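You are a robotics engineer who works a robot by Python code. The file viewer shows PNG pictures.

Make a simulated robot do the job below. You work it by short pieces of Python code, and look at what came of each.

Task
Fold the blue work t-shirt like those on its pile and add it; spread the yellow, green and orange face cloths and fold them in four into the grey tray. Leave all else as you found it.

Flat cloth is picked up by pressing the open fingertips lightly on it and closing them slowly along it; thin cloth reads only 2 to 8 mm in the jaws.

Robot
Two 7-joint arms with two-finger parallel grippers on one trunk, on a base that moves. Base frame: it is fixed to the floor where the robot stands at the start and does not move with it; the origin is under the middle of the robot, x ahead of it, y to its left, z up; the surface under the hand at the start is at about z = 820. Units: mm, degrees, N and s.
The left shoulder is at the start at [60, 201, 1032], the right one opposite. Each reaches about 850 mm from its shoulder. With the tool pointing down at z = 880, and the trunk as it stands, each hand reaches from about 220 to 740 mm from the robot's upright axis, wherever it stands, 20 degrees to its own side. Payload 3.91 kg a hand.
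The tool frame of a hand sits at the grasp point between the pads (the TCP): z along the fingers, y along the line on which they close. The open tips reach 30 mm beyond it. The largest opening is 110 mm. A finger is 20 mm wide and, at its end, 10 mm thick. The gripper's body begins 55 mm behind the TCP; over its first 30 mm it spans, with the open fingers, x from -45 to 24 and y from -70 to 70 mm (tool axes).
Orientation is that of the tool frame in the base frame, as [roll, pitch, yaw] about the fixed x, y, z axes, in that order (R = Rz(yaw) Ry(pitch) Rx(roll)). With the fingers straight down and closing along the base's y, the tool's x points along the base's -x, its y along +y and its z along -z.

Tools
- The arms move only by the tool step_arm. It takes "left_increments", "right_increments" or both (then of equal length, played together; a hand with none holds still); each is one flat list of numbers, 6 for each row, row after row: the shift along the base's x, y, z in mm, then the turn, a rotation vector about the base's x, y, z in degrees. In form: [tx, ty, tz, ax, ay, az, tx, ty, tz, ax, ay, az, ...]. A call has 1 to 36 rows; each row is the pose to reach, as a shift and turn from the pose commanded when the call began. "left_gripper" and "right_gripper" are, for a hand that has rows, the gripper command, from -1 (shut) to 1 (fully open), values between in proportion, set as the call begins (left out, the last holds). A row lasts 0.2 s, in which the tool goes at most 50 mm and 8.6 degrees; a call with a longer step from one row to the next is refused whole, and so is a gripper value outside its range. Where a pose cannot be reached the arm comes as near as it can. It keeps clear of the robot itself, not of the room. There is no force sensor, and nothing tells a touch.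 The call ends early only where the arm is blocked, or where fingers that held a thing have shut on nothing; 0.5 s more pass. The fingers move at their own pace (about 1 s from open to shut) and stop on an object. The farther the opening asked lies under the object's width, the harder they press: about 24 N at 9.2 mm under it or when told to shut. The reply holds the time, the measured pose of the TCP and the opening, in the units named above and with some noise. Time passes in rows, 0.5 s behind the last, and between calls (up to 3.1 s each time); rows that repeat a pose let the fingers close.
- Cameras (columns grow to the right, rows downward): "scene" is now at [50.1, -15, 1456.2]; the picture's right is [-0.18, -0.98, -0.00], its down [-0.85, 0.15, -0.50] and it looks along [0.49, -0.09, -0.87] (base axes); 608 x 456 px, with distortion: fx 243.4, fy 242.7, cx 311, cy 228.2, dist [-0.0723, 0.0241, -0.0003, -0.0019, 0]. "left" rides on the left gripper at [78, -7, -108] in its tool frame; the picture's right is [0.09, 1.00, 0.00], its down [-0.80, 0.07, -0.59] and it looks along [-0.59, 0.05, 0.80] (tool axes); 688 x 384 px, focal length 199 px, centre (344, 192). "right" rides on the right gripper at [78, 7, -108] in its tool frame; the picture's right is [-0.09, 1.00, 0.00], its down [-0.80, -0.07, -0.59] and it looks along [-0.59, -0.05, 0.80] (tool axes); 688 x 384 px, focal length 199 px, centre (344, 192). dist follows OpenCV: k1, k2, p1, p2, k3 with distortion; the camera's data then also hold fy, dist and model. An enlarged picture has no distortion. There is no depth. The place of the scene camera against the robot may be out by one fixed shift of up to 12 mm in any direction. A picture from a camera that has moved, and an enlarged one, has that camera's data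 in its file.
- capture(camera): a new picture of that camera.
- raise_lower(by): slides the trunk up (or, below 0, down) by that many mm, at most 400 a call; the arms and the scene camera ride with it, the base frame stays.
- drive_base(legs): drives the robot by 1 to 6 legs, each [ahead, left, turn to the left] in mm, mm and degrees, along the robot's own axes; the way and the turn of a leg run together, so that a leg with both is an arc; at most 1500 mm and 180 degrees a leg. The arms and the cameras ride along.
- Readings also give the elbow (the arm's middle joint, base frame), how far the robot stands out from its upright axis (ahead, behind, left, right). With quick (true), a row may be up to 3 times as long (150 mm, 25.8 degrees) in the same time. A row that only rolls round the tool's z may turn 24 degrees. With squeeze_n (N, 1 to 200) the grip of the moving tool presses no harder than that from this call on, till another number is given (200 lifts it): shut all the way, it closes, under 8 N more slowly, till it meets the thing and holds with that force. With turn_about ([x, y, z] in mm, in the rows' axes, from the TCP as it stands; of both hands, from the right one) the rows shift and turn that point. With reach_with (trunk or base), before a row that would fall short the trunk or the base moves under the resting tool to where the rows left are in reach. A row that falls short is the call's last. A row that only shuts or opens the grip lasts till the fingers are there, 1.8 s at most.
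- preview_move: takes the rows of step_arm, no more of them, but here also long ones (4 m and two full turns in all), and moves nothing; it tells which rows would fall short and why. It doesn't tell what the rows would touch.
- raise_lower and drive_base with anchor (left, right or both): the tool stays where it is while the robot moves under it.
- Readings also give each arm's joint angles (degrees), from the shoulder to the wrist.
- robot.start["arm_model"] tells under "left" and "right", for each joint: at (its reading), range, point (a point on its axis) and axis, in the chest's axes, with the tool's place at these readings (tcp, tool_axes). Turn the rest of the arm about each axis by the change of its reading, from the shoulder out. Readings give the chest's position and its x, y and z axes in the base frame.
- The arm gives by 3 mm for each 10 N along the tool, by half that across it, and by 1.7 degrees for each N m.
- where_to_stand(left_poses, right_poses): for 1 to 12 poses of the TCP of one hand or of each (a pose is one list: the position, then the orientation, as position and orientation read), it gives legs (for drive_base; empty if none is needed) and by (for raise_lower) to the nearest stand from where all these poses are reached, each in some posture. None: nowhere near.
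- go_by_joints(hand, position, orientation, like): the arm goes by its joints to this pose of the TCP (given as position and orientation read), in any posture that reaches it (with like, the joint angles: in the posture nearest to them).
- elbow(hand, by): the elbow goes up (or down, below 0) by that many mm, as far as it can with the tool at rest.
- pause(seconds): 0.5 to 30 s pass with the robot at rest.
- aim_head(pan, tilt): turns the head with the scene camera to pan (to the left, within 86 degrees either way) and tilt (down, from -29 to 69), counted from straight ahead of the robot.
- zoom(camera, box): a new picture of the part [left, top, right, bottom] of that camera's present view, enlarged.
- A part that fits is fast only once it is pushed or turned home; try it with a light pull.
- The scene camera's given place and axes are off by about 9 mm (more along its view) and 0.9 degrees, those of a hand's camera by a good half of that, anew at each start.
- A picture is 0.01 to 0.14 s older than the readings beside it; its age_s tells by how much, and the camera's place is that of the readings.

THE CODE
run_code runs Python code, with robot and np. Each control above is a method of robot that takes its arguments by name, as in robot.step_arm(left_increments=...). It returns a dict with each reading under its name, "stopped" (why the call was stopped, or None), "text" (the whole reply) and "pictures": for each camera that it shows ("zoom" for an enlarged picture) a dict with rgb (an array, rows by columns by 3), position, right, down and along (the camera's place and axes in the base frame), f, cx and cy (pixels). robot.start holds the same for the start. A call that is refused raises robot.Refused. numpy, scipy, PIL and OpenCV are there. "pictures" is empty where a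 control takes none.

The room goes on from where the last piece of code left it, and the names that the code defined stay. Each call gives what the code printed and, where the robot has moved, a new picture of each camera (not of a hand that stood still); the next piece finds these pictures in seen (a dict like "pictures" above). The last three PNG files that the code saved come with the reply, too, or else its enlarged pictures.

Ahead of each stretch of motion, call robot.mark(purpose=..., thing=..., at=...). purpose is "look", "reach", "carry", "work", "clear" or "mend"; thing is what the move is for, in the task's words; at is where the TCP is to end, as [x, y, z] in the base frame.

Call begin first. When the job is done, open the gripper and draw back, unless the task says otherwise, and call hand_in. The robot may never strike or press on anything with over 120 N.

Request:
begin()

```text
The code runs in /workdir/runs/start0.
time_s: 0.0
left_position: [445.9, 11.7, 1047.1]
left_orientation: [-180.0, 0.0, -179.9]
left_grip_width: 110.0
left_joint angles: [-37.1, 32.7, -5.6, 84.5, -14.4, 74.2, 37.5]
left_elbow: [205.0, 196.0, 1337.0]
right_position: [376.6, -346.1, 961.8]
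right_orientation: [180.0, -0.1, 180.0]
right_grip_width: 110.0
right_joint angles: [7.9, 9.8, -8.7, 110.3, -21.5, 56.0, -4.9]
right_elbow: [117.1, -323.0, 1342.0]
trunk travel left (down, up): [-476.0, 114.0]
robot x, y, heading: [-1.2, 1.2, -0.2]
stands out: [500.0, 290.0, 300.0, 420.0]
chest position: [1.7, -0.8, 1031.8]
chest axes: [[1.0, 0.0, -0.0016], [0.0, 1.0, 0.0008], [0.0016, -0.0008, 1.0]]
head pan, tilt: [-10.1, 60.1]
at 0 s; pictures: scene, right, left
```

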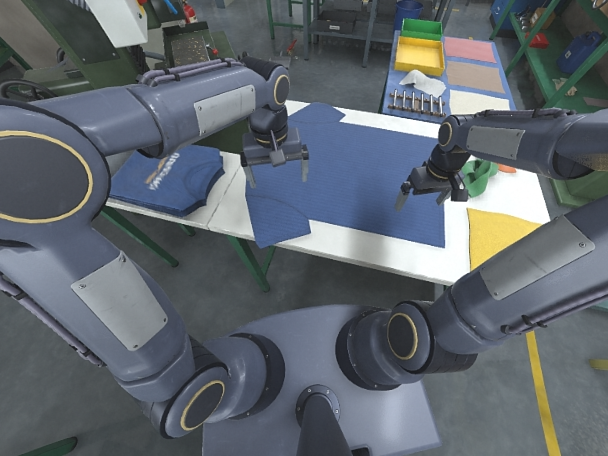

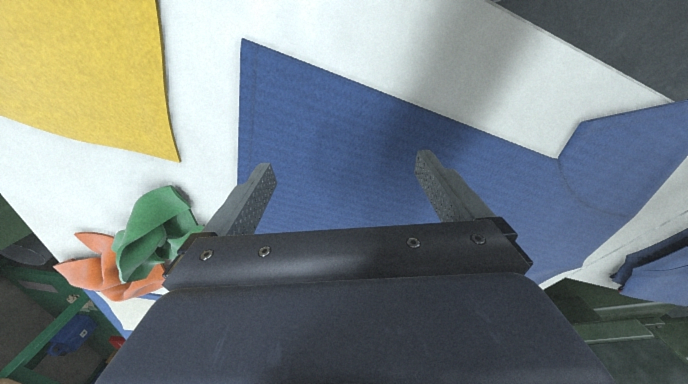

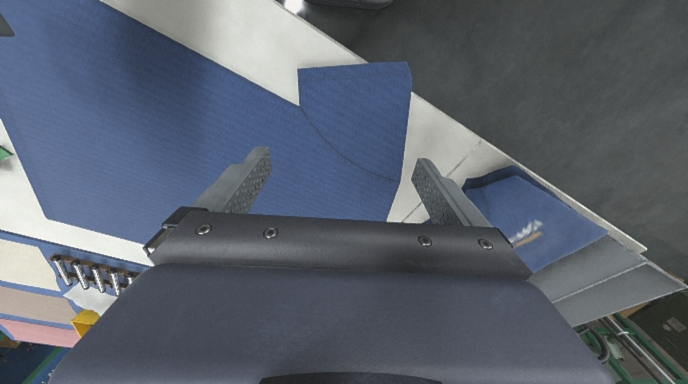

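```python
import numpy as np, cv2, os, json
from PIL import Image
print(robot.start.keys())
for k,v in robot.start.items():
    if k not in ('pictures','text'): print(k,v)
for k,v in robot.start['pictures'].items():
    print(k,{a:b for a,b in v.items() if a!='rgb'})
r=robot.zoom(camera='scene',box=[80,110,260,245])
Image.fromarray(r['pictures']['zoom']['rgb']).save('a.png')
print({a:b for a,b in r['pictures']['zoom'].items() if a!='rgb'})
r=robot.zoom(camera='scene',box=[220,80,480,275])
Image.fromarray(r['pictures']['zoom']['rgb']).save('b.png')
r=robot.zoom(camera='scene',box=[400,120,608,276])
Image.fromarray(r['pictures']['zoom']['rgb']).save('c.png')
```

```text
dict_keys(['stopped', 'text', 'time_s', 'left_position', 'left_orientation', 'left_grip_width', 'left_joint angles', 'left_elbow', 'right_position', 'right_orientation', 'right_grip_width', 'right_joint angles', 'right_elbow', 'trunk travel left (down, up)', 'robot x, y, heading', 'stands out', 'chest position', 'chest axes', 'head pan, tilt', 'pictures', 'arm_model'])
stopped None
time_s 0.0
left_position [445.9, 11.7, 1047.1]
left_orientation [-180.0, 0.0, -179.9]
left_grip_width 110.0
left_joint angles [-37.1, 32.7, -5.6, 84.5, -14.4, 74.2, 37.5]
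left_elbow [205.0, 196.0, 1337.0]
right_position [376.6, -346.1, 961.8]
right_orientation [180.0, -0.1, 180.0]
right_grip_width 110.0
right_joint angles [7.9, 9.8, -8.7, 110.3, -21.5, 56.0, -4.9]
right_elbow [117.1, -323.0, 1342.0]
trunk travel left (down, up) [-476.0, 114.0]
robot x, y, heading [-1.2, 1.2, -0.2]
stands out [500.0, 290.0, 300.0, 420.0]
chest position [1.7, -0.8, 1031.8]
chest axes [[1.0, 0.0, -0.0016], [0.0, 1.0, 0.0008], [0.0016, -0.0008, 1.0]]
head pan, tilt [-10.1, 60.1]
arm_model {'left': {'at': [-37.14, 32.66, -5.56, 84.49, -14.44, 74.23, 37.54], 'range': [[-129.0, 129.0], [-84.0, 118.0], [-147.0, 147.0], [2.0, 152.0], [-164.0, 164.0], [-115.0, 115.0], [-172.0, 172.0]], 'point': [[58.6, 146.9, -151.0], [58.3, 202.2, 0.2], [101.8, 200.5, 91.8], [203.3, 196.6, 305.5], [279.6, 138.1, 278.8], [441.9, 13.7, 222.0], [442.2, 13.6, 152.0]], 'axis': [[-0.0015, 0.3436, 0.9391], [0.6042, 0.7486, -0.273], [-0.4287, 0.0166, -0.9033], [0.5363, 0.8093, -0.2396], [-0.7648, 0.5861, 0.2675], [0.6084, 0.7937, 0.0006], [-0.0039, 0.0022, 1.0]], 'slides': [False, False, False, False, False, False, False], 'tcp': [442.7, 13.3, 17.0], 'tool_axes': [[-1.0, -0.0013, -0.0039], [-0.0012, 1.0, -0.0022], [0.0039, -0.0022, -1.0]]}, 'right': {'at': [7.95, 9.83, -8.69, 110.3, -21.53, 56.03, -4.94], 'range': [[-129.0, 129.0], [-84.0, 118.0], [-147.0, 147.0], [2.0, 152.0], [-164.0, 164.0], [-115.0, 115.0], [-172.0, 172.0]], 'point': [[58.6, -145.5, -150.8], [58.3, -200.6, 0.5], [75.3, -237.0, 93.6], [115.0, -322.1, 310.8], [197.6, -329.2, 255.2], [373.1, -344.4, 137.0], [373.3, -344.5, 67.0]], 'axis': [[0.0015, 0.3422, -0.9397], [0.1377, 0.9306, 0.3391], [0.1676, -0.3593, 0.9181], [0.2836, 0.9094, 0.3042], [0.8274, -0.0717, -0.557], [0.086, 0.9963, -0.0006], [0.002, -0.0008, -1.0]],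 'slides': [False, False, False, False, False, False, False], 'tcp': [373.6, -344.6, -68.0], 'tool_axes': [[-1.0, -0.0001, -0.002], [-0.0001, 1.0, -0.0008], [0.002, -0.0008, -1.0]]}}
scene {'position': array([  50.1,  -15. , 1456.2]), 'right': array([-1.756e-01, -9.845e-01, -5.000e-04]), 'down': array([-0.8541,  0.1525, -0.4972]), 'along': array([ 0.4896, -0.0869, -0.8676]), 'f': 243.4, 'cx': 311.0, 'cy': 228.2, 'fy': 242.7, 'dist': array([-0.0723,  0.0241, -0.0003, -0.0019,  0.    ]), 'model': 'radial', 'age_s': 0.022}
right {'position': array([ 298.8, -339. , 1069. ]), 'right': array([0.0888, 0.996 , 0.001 ]), 'down': array([ 0.8013, -0.072 ,  0.5939]), 'along': array([ 0.5917, -0.052 , -0.8046]), 'f': 199.4, 'cx': 344.0, 'cy': 192.0, 'age_s': 0.045}
left {'position': array([ 368.8,    5.6, 1154.3]), 'right': array([-8.830e-02,  9.961e-01, -6.000e-04]), 'down': array([0.8004, 0.0713, 0.5953]), 'along': array([ 0.593 ,  0.052 , -0.8035]), 'f': 199.4, 'cx': 344.0, 'cy': 192.0, 'age_s': 0.029}
{'position': array([  50.1,  -15. , 1456.2]), 'right': array([-1.756e-01, -9.845e-01, -5.000e-04]), 'down': array([-0.8541,  0.1525, -0.4972]), 'along': array([ 0.4896, -0.0869, -0.8676]), 'f': 774.4, 'cx': 770.5, 'cy': 397.0, 'age_s': 0.022}
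at 0 s; pictures: a.png, b.png, c.png
```

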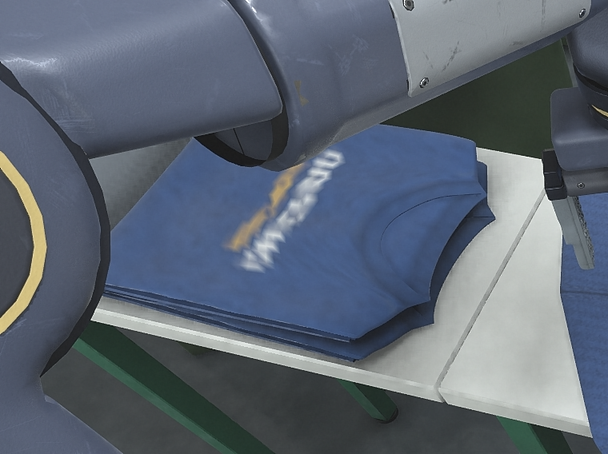

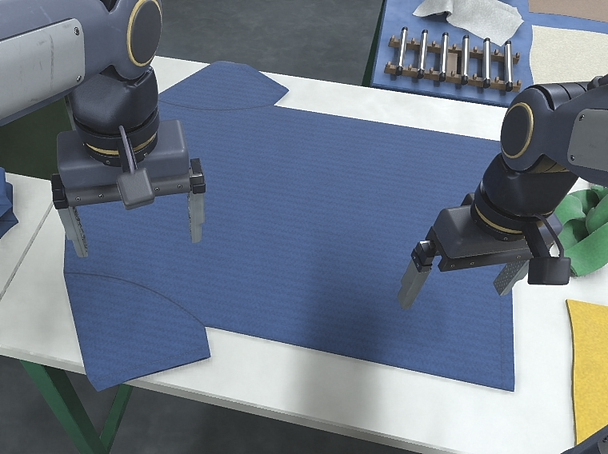

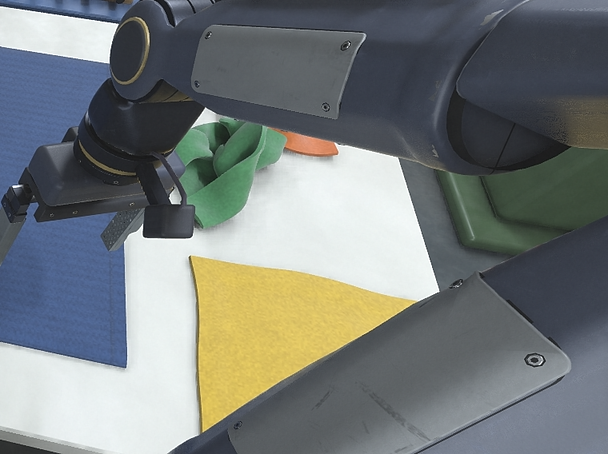

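```python
def proj(c,P):
    P=np.asarray(P,float); d=P-c['position']
    x=d@c['right'];y=d@c['down'];z=d@c['along']
    z=np.where(z>1e-3,z,np.nan)
    x=x/z;y=y/z
    if 'dist' in c and c.get('dist') is not None:
        k1,k2,p1,p2,k3=c['dist'];r2=x*x+y*y
        f=1+k1*r2+k2*r2*r2+k3*r2**3
        x,y=x*f+2*p1*x*y+p2*(r2+2*x*x), y*f+p1*(r2+2*y*y)+2*p2*x*y
    return np.stack([c['f']*x+c['cx'],c.get('fy',c['f'])*y+c['cy']],-1)
def ray(c,u,v):
    x=(u-c['cx'])/c['f'];y=(v-c['cy'])/c.get('fy',c['f'])
    if 'dist' in c and c.get('dist') is not None:
        K=np.eye(3)
        q=cv2.undistortPointsIter(np.array([[[x,y]]],float),K,np.array(c['dist'],float),None,None,(3,50,1e-9))[0,0]
        x,y=q
    d=c['along']+x*c['right']+y*c['down'];return d/np.linalg.norm(d)
def hit(c,u,v,z=820):
    d=ray(c,u,v);return c['position']+d*(z-c['position'][2])/d[2]
def tri(obs):
    A=np.zeros((3,3));b=np.zeros(3)
    for c,u,v in obs:
        d=ray(c,u,v);M=np.eye(3)-np.outer(d,d);A+=M;b+=M@c['position']
    p=np.linalg.solve(A,b)
    return p,[float(np.linalg.norm(np.cross(p-c['position'],ray(c,u,v)))) for c,u,v in obs]
def ortho(c,x0,x1,y0,y1,z=820,s=1.0,grid=100):
    # top view: up=+x, left=+y
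    xs=np.arange(x1,x0,-s);ys=np.arange(y1,y0,-s)
    X,Y=np.meshgrid(xs,ys,indexing='ij')
    uv=proj(c,np.stack([X,Y,np.full_like(X,z)],-1)); uv=np.nan_to_num(uv,nan=-10).astype(np.float32)
    im=cv2.remap(np.ascontiguousarray(c['rgb']),uv[...,0],uv[...,1],cv2.INTER_CUBIC)
    if grid:
        ov=im.copy()
        for x in range(int(np.ceil(x0/grid))*grid,int(x1)+1,grid):
            r=int(round((x1-x)/s));cv2.line(ov,(0,r),(im.shape[1],r),(255,0,0),1);cv2.putText(im,str(x),(2,r-2),0,0.4,(255,255,0),1);cv2.putText(ov,str(x),(2,r-2),0,0.4,(255,255,0),1)
        for y in range(int(np.ceil(y0/grid))*grid,int(y1)+1,grid):
            r=int(round((y1-y)/s));cv2.line(ov,(r,0),(r,im.shape[0]),(255,0,0),1);cv2.putText(im,str(y),(r+2,12),0,0.4,(255,255,0),1);cv2.putText(ov,str(y),(r+2,12),0,0.4,(255,255,0),1)
        im=cv2.addWeighted(im,0.65,ov,0.35,0)
    return im
def save(im,n): Image.fromarray(im).save(n)
S0=robot.start['pictures']
save(ortho(S0['scene'],100,1200,-1000,1200,s=1.6),'a.png')
r=robot.zoom(camera='left',box=[430,110,688,340]);save(r['pictures']['zoom']['rgb'],'b.png')
r=robot.zoom(camera='right',box=[0,130,230,340]);save(r['pictures']['zoom']['rgb'],'c.png')
```

```text
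at 0 s; pictures: a.png, b.png, c.png
```

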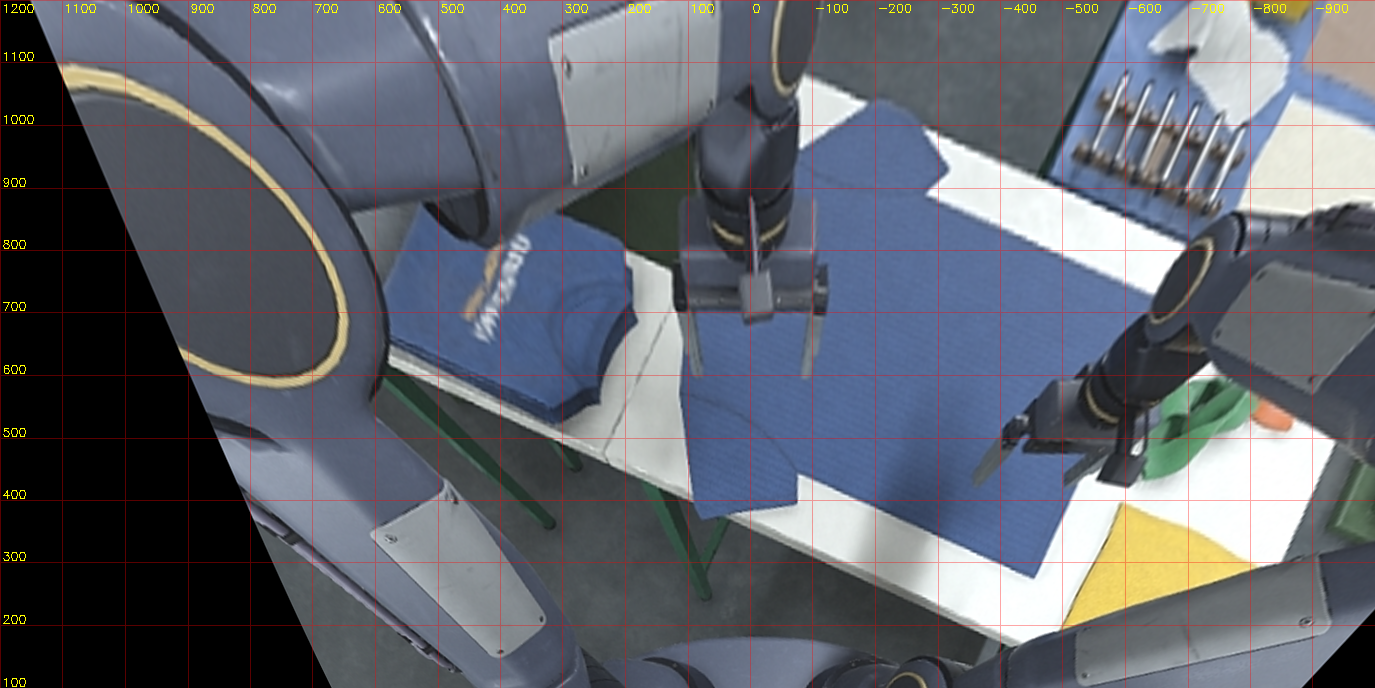

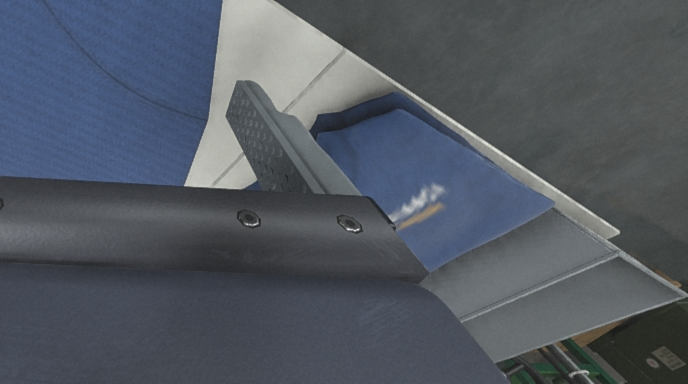

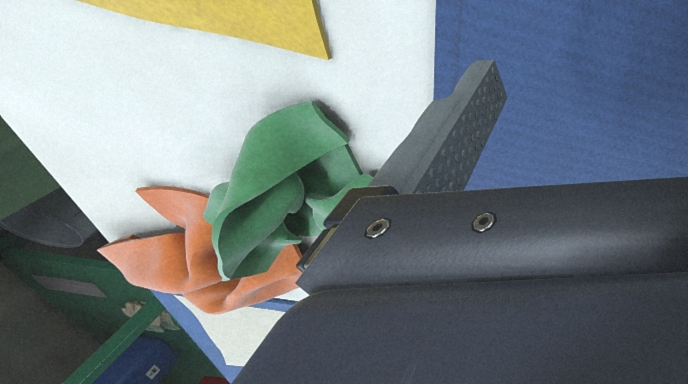

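```python
TH=np.radians(-24.3)
U=np.array([np.cos(TH),np.sin(TH),0]);V=np.array([-np.sin(TH),np.cos(TH),0]);Z=np.array([0,0,1.])
def B(u,v,z): return u*U+v*V+z*Z
def T(p): p=np.asarray(p,float); return np.array([p@U,p@V,p[2]])
def tc(c):
    d=dict(c)
    for k in ('position','right','down','along'): d[k]=T(c[k])
    return d
save(ortho(tc(S0['scene']),150,1150,-900,1200,s=1.5),'a.png')
save(ortho(tc(S0['left']),150,1150,-900,1400,s=1.6),'b.png')
save(ortho(tc(S0['right']),150,1150,-900,1200,s=1.5),'c.png')
for z in (800,880,950): print(z,hit(S0['scene'],320,305,z))
```

```text
800 [184.81993861 -63.05332045 800.        ]
880 [168.3956852  -57.19494551 880.        ]
950 [154.02446347 -52.06886744 950.        ]
at 0 s; pictures: a.png, b.png, c.png
```

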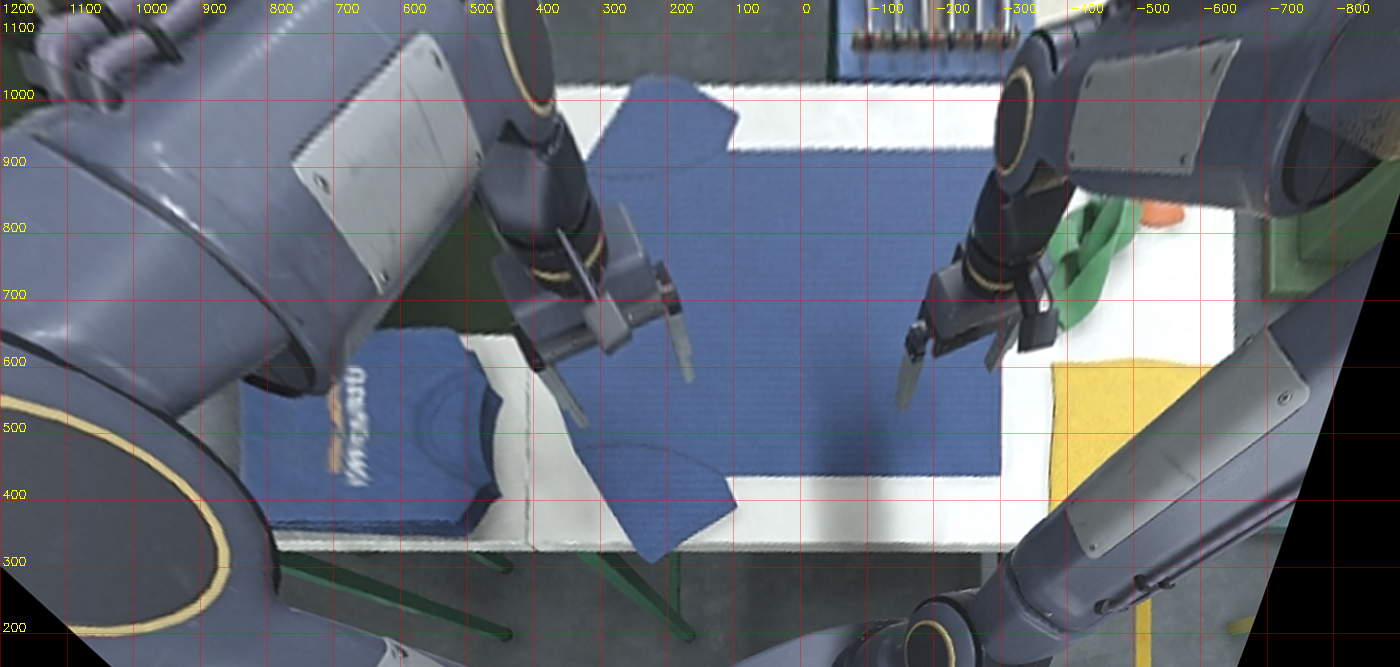

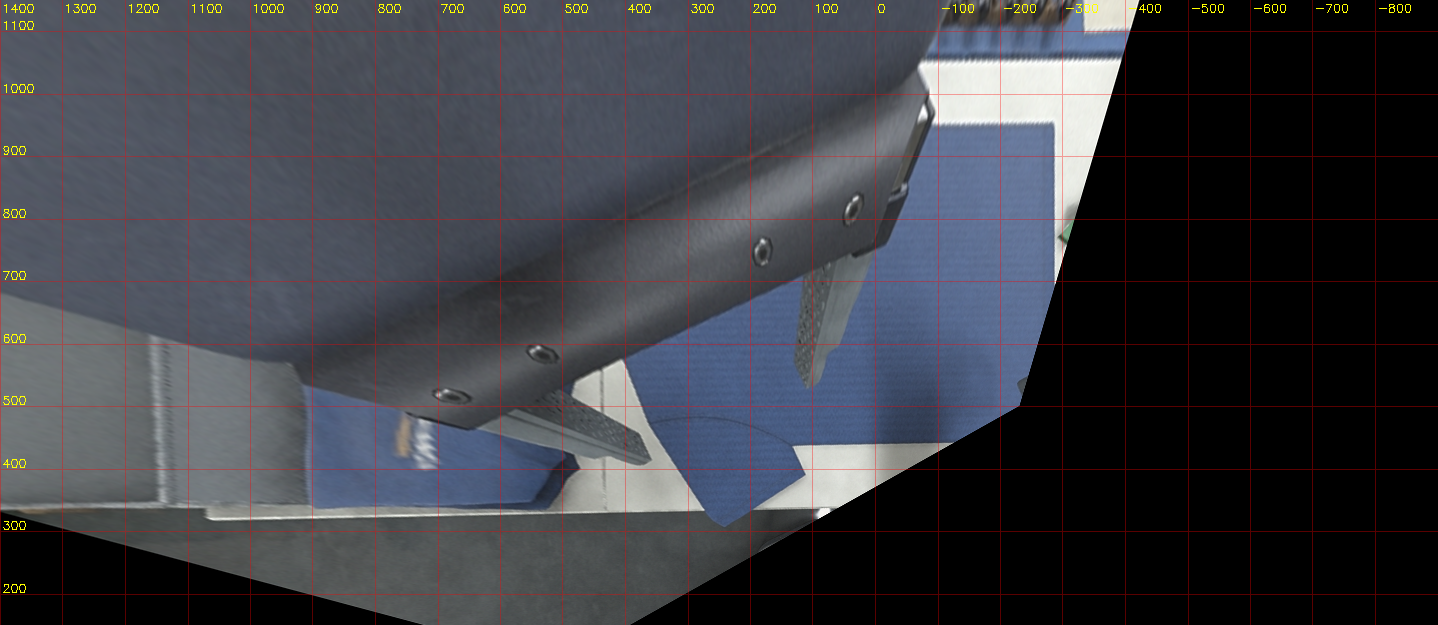

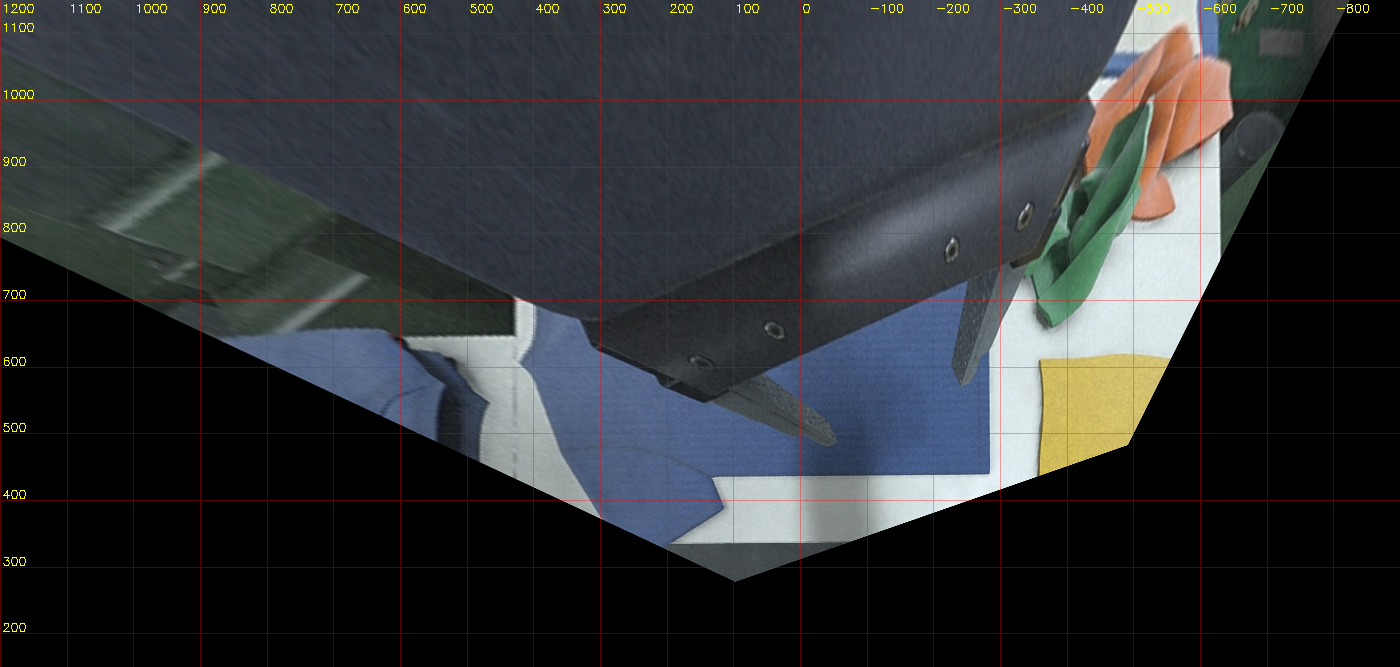

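```python
from scipy.spatial.transform import Rotation as Rot, Slerp
from scipy.optimize import least_squares
AM=robot.start['arm_model']
def fk(h,q,allpts=False):
    m=AM[h];R=np.eye(3);t=np.zeros(3);pts=[]
    for i in range(7):
        p=np.array(m['point'][i]);a=np.array(m['axis'][i]);a=a/np.linalg.norm(a)
        pts.append(R@p+t)
        Ri=Rot.from_rotvec(a*np.radians(q[i]-m['at'][i])).as_matrix()
        t=R@(p-Ri@p)+t;R=R@Ri
    P=R@np.array(m['tcp'])+t; Rt=R@np.array(m['tool_axes']).T
    return (P,Rt,pts) if allpts else (P,Rt)
for h in ('left','right'):
    P,Rt,pts=fk(h,AM[h]['at'],True);print(np.linalg.norm(pts[3]-pts[1]),np.linalg.norm(pts[5]-pts[3]),np.linalg.norm(P-pts[5]))
def big(im,k=2): return cv2.resize(im,None,fx=k,fy=k,interpolation=cv2.INTER_CUBIC)
za=robot.zoom(camera='scene',box=[150,135,240,225])['pictures']['zoom'];save(big(za['rgb']),'a.png')
zb=robot.zoom(camera='left',box=[450,140,688,310])['pictures']['zoom'];save(big(zb['rgb']),'b.png')
zc=robot.zoom(camera='right',box=[570,220,688,320])['pictures']['zoom'];save(big(zc['rgb']),'c.png')
print(za['rgb'].shape,zb['rgb'].shape,zc['rgb'].shape)
```

```text
338.030250125636 312.0170187666051 205.0019512102263
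338.0284455485958 311.9604782660778 205.00070731585294
(454, 608, 3) (384, 688, 3) (384, 688, 3)
at 0 s; pictures: a.png, b.png, c.png
```

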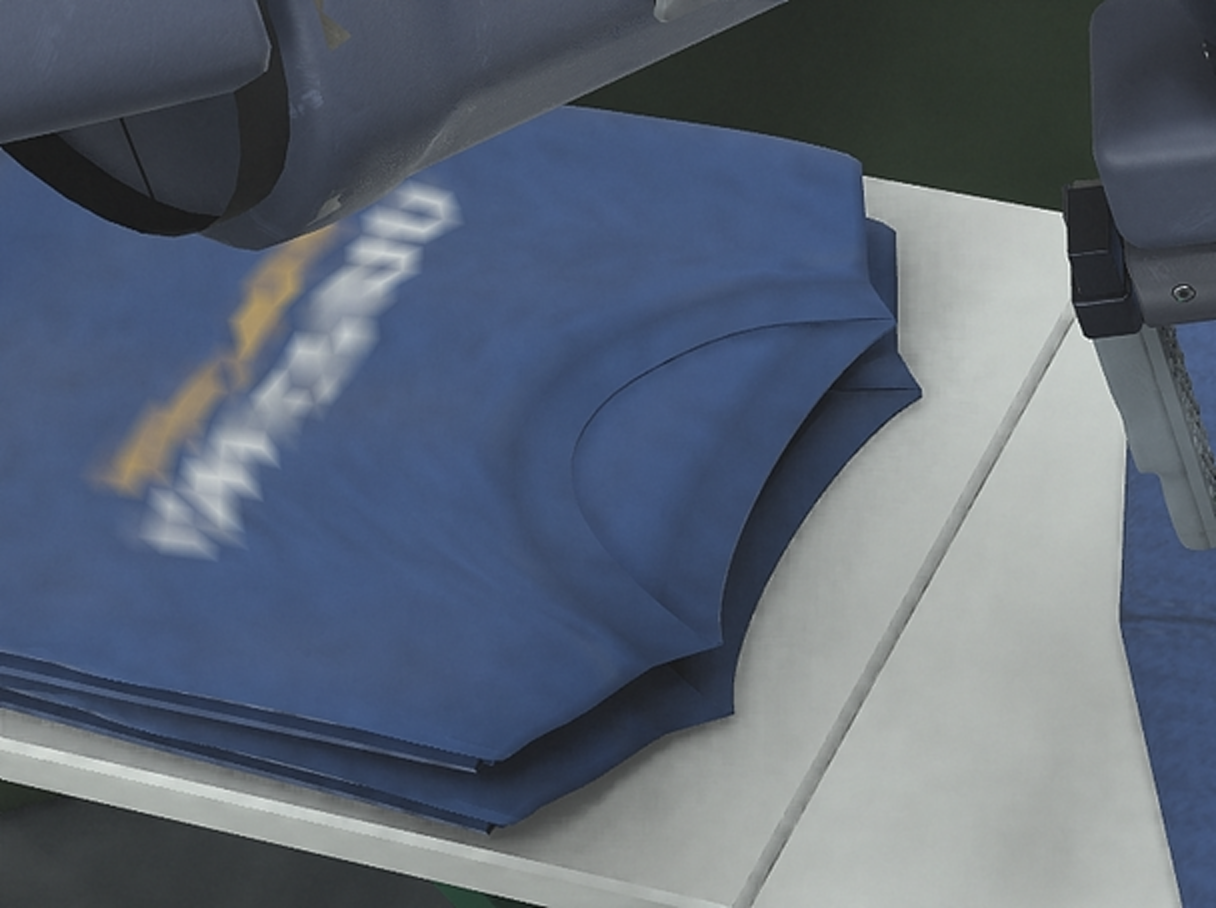

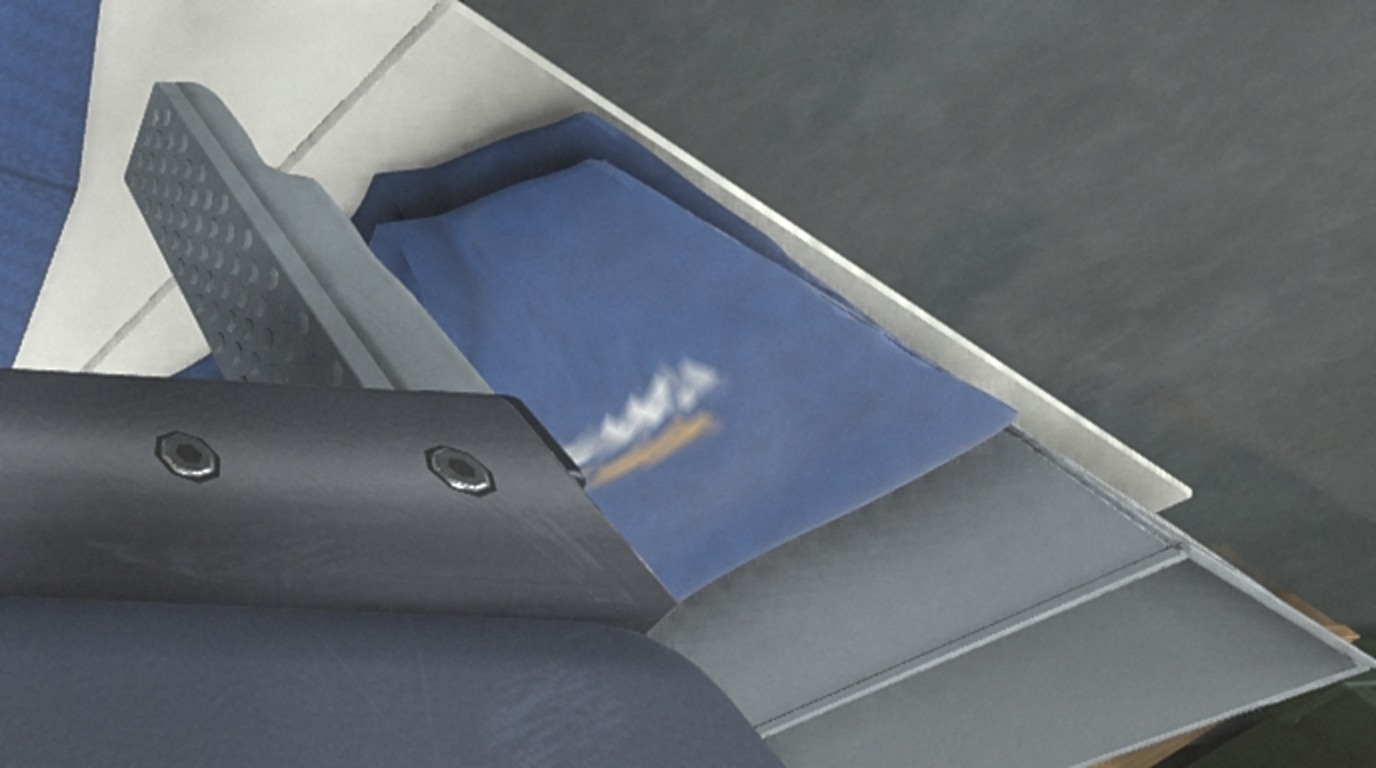

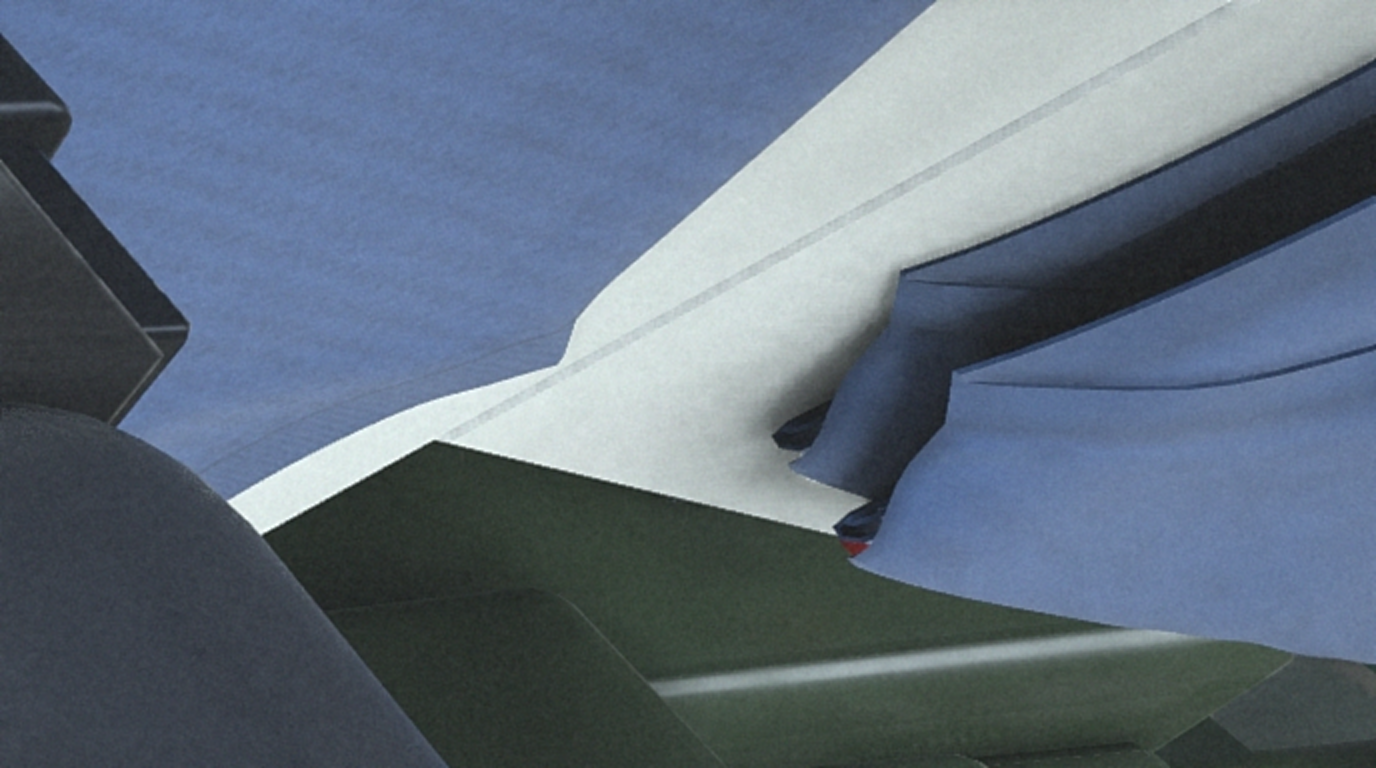

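```python
def t3(name,*obs):
    p,e=tri([(c,u/2-0.25,v/2-0.25) for c,u,v in obs]);print(name,T(p).round(0),np.round(e,1));return T(p)
t3('seam front',(za,737,905),(zb,447,8))
t3('seam back',(za,1085,215),(zc,433,440)) 
t3('top near neck',(za,722,642),(zb,378,224))
t3('bot near neck',(za,734,713),(zb,376,175))
t3('top near sh',(za,497,762),(zb,596,160))
t3('bot near sh',(za,505,826),(zb,585,113))
t3('top far neck',(za,893,320),(zc,953,372))
t3('bot far neck',(za,921,393),(zc,902,271))
t3('top far sh',(za,860,162),(zc,850,558))
t3('bot far sh',(za,895,230),(zc,792,466))
for z in (850,860,870): print(T(hit(zb,1017/2,412/2,z)).round(0))
for n,(a,b) in dict(tabend=(1192,490),trayfl=(1180,546)).items(): print(n,T(hit(zb,a/2,b/2,822)).round(0))
zd=robot.zoom(camera='scene',box=[90,140,180,225])['pictures']['zoom'];save(big(zd['rgb']),'a.png')
ze=robot.zoom(camera='scene',box=[230,180,350,270])['pictures']['zoom'];save(big(ze['rgb']),'b.png')
zf=robot.zoom(camera='left',box=[270,40,450,140])['pictures']['zoom'];save(big(zf['rgb']),'c.png')
```

```text
seam front [332. 403. 847.] [8.4 8.4]
seam back [644. 418. 824.] [0.2 0.2]
top near neck [398. 422. 885.] [6.6 6.6]
bot near neck [388. 424. 863.] [7.9 7.9]
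top near sh [343. 467. 883.] [6.5 6.5]
bot near sh [334. 472. 861.] [6.6 6.6]
top far neck [554. 446. 851.] [0.2 0.2]
bot far neck [541. 435. 832.] [0.5 0.5]
top far sh [611. 480. 864.] [0.1 0.1]
bot far sh [600. 467. 846.] [0.6 0.6]
[336. 832. 850.]
[336. 810. 860.]
[336. 788. 870.]
tabend [ 319. 1060.  822.]
trayfl [ 346. 1123.  822.]
at 0 s; pictures: a.png, b.png, c.png
```

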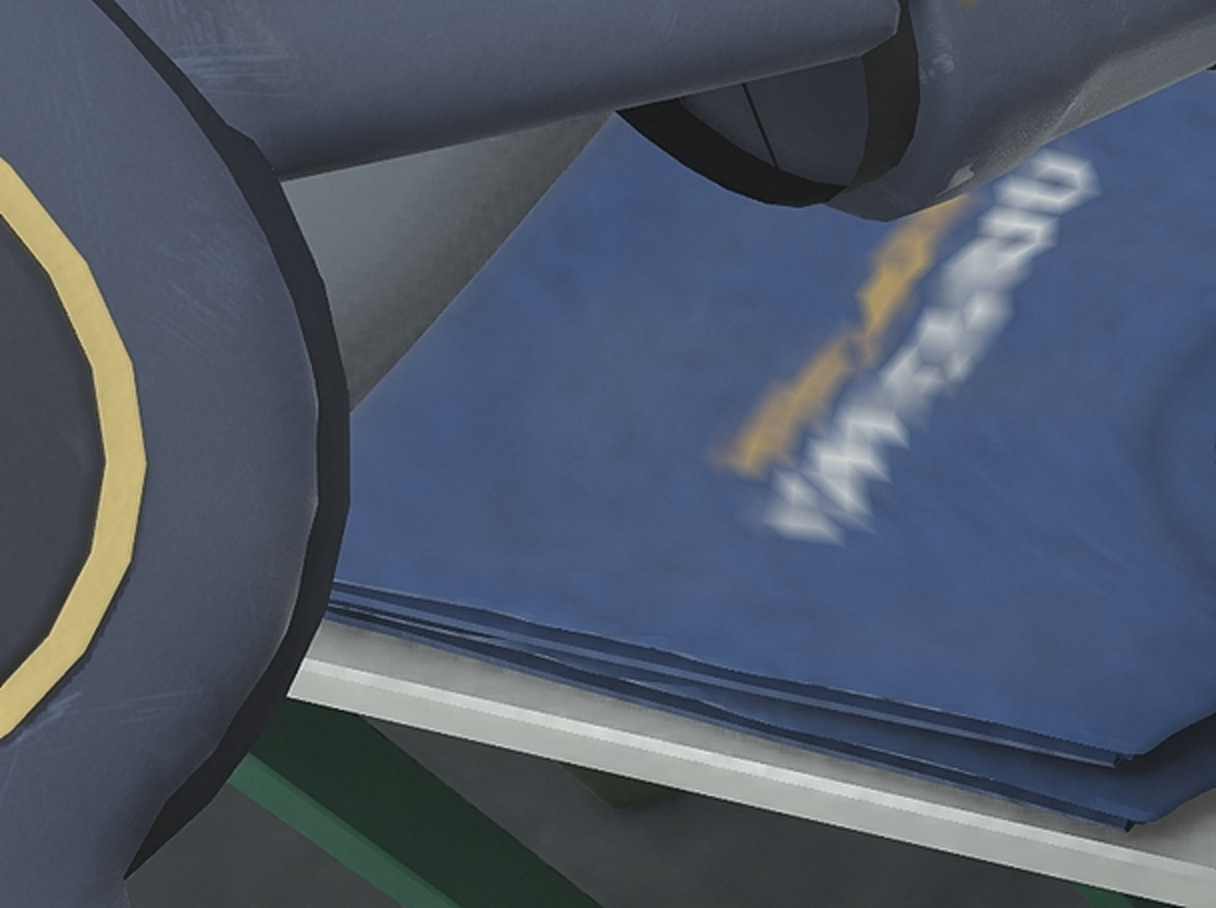

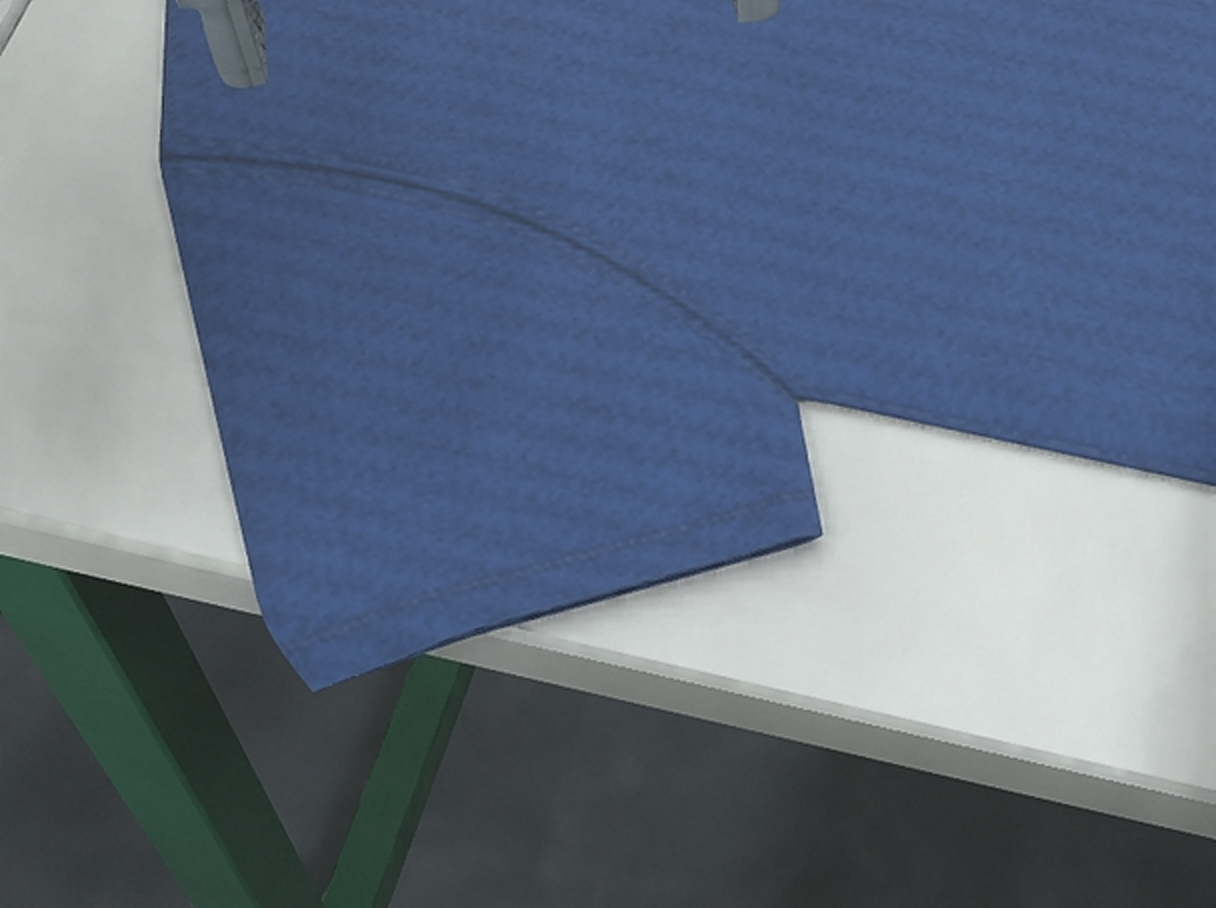

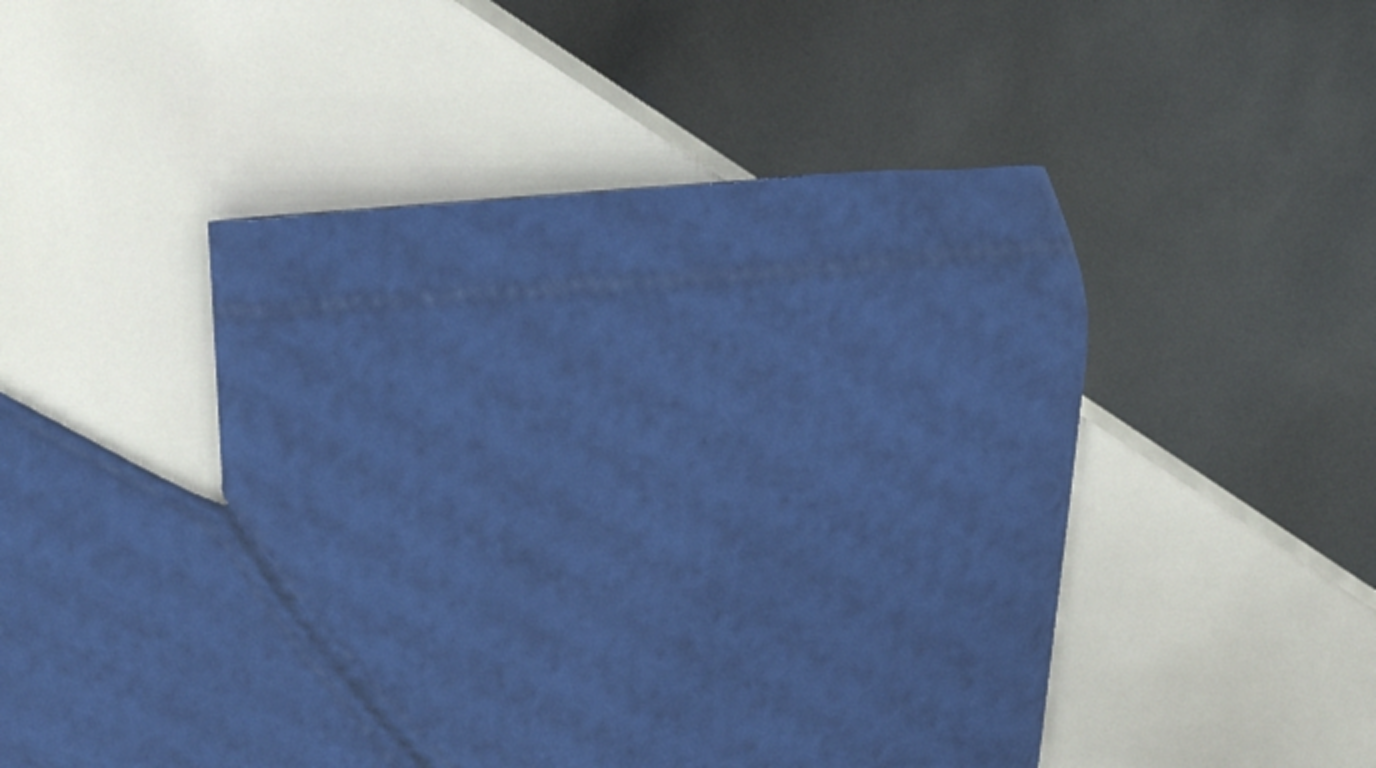

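```python
robot.mark(purpose='look',thing='grey tray and floor behind',at=list(robot.start['left_position']))
r=robot.aim_head(pan=80,tilt=58)
print(r['text'][-300:])
S1=robot.capture(camera='scene')['pictures']['scene']
save(big(S1['rgb']),'a.png')
print({a:b for a,b in S1.items() if a!='rgb'})
```

```text
_elbow: [117.1, -323.0, 1342.0]
trunk travel left (down, up): [-476.0, 114.0]
robot x, y, heading: [-1.2, 1.2, -0.2]
stands out: [500.0, 290.0, 300.0, 420.0]
chest position: [1.6, -0.8, 1031.8]
chest axes: [[1.0, 0.0, -0.0016], [0.0, 1.0, 0.0007], [0.0016, -0.0007, 1.0]]
head pan, tilt: [80.1, 58.0]
{'position': array([ -13.5,   79.7, 1459.3]), 'right': array([ 0.985 , -0.1727, -0.0017]), 'down': array([-0.1474, -0.8352, -0.5299]), 'along': array([ 0.0901,  0.5222, -0.8481]), 'f': 243.4, 'cx': 311.0, 'cy': 228.2, 'fy': 242.7, 'dist': array([-0.0723,  0.0241, -0.0003, -0.0019,  0.    ]), 'model': 'radial', 'age_s': 0.031}
at 2 s; pictures: scene, a.png
```

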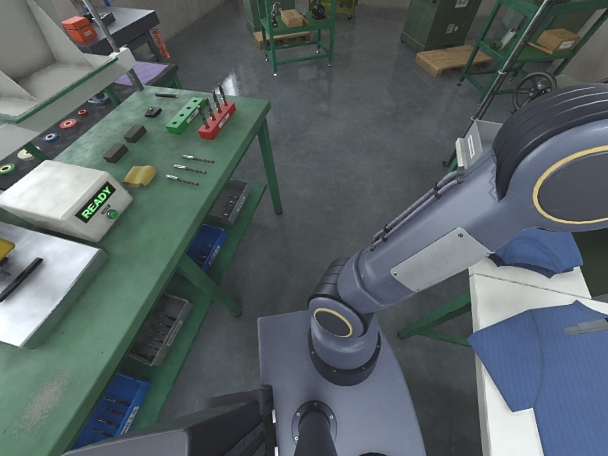

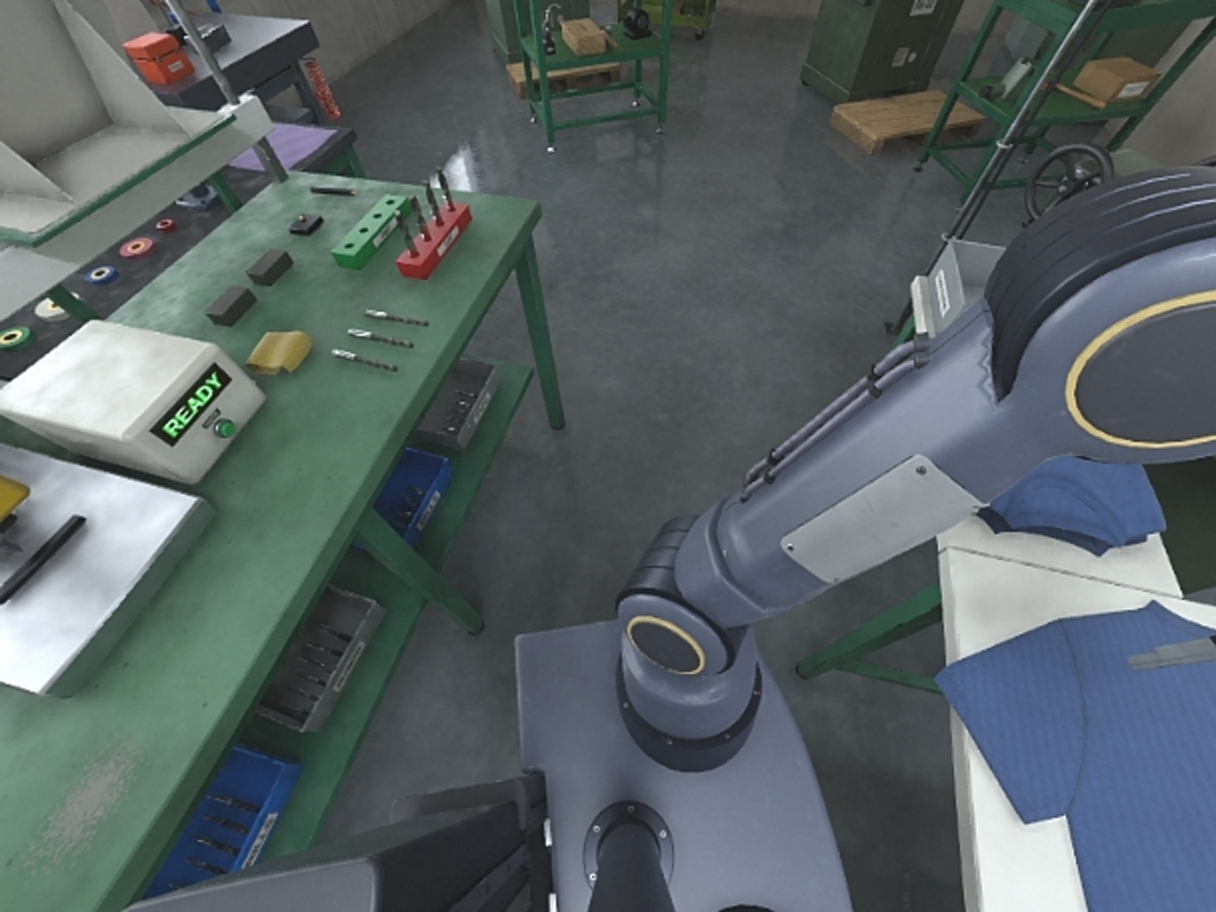

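```python
for n,(a,b) in dict(foot1=(558,428),foot2=(475,630),tabfoot=(803,672)).items(): print(n,T(hit(S1,a/2,b/2,0)).round(0))
for z in (750,800,850,900,950):
    print(z,[T(hit(S1,a/2,b/2,z)).round(0)[:2] for a,b in [(541,205),(340,520),(130,830)]])
for z in (100,200,300): print('shelf',z,[T(hit(S1,a/2,b/2,z)).round(0)[:2] for a,b in [(533,368),(310,860)]])
for z in (200,300,400): print('base',z,[(hit(S1,a/2,b/2,z)).round(0)[:2] for a,b in [(392,800),(520,778)]])
for z in (830,860,880): print('plate',z,[(hit(S1,a/2,b/2,z)).round(0)[:2] for a,b in [(515,635),(755,650),(810,750),(848,900)]])
save(ortho(tc(S1),-900,900,-300,1500,s=1.8),'a.png')
zg=robot.zoom(camera='scene',box=[420,90,540,190])['pictures']['zoom'];save(big(zg['rgb']),'b.png')
zh=robot.zoom(camera='scene',box=[450,215,608,335])['pictures']['zoom'];save(big(zh['rgb']),'c.png')
```

```text
foot1 [-532. 1011.    0.]
foot2 [-541.  262.    0.]
tabfoot [400. 380.   0.]
750 [array([-553., 1197.]), array([-568.,  265.]), array([-595., -164.])]
800 [array([-517., 1117.]), array([-532.,  251.]), array([-556., -147.])]
850 [array([-482., 1038.]), array([-495.,  237.]), array([-518., -131.])]
900 [array([-446.,  958.]), array([-458.,  223.]), array([-479., -115.])]
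950 [array([-410.,  878.]), array([-421.,  209.]), array([-440.,  -99.])]
shelf 100 [array([-676., 1185.]), array([-668., -320.])]
shelf 200 [array([-630., 1103.]), array([-622., -292.])]
shelf 300 [array([-584., 1021.]), array([-576., -263.])]
base 200 [array([-524.,   70.]), array([-245.,   68.])]
base 300 [array([-484.,   71.]), array([-227.,   69.])]
base 400 [array([-443.,   72.]), array([-208.,   70.])]
plate 830 [array([-124.,  230.]), array([167., 160.]), array([196.,  42.]), array([187., -91.])]
plate 860 [array([-119.,  223.]), array([158., 156.]), array([186.,  44.]), array([177., -83.])]
plate 880 [array([-115.,  218.]), array([152., 153.]), array([179.,  45.]), array([171., -78.])]
at 2 s; pictures: a.png, b.png, c.png
```

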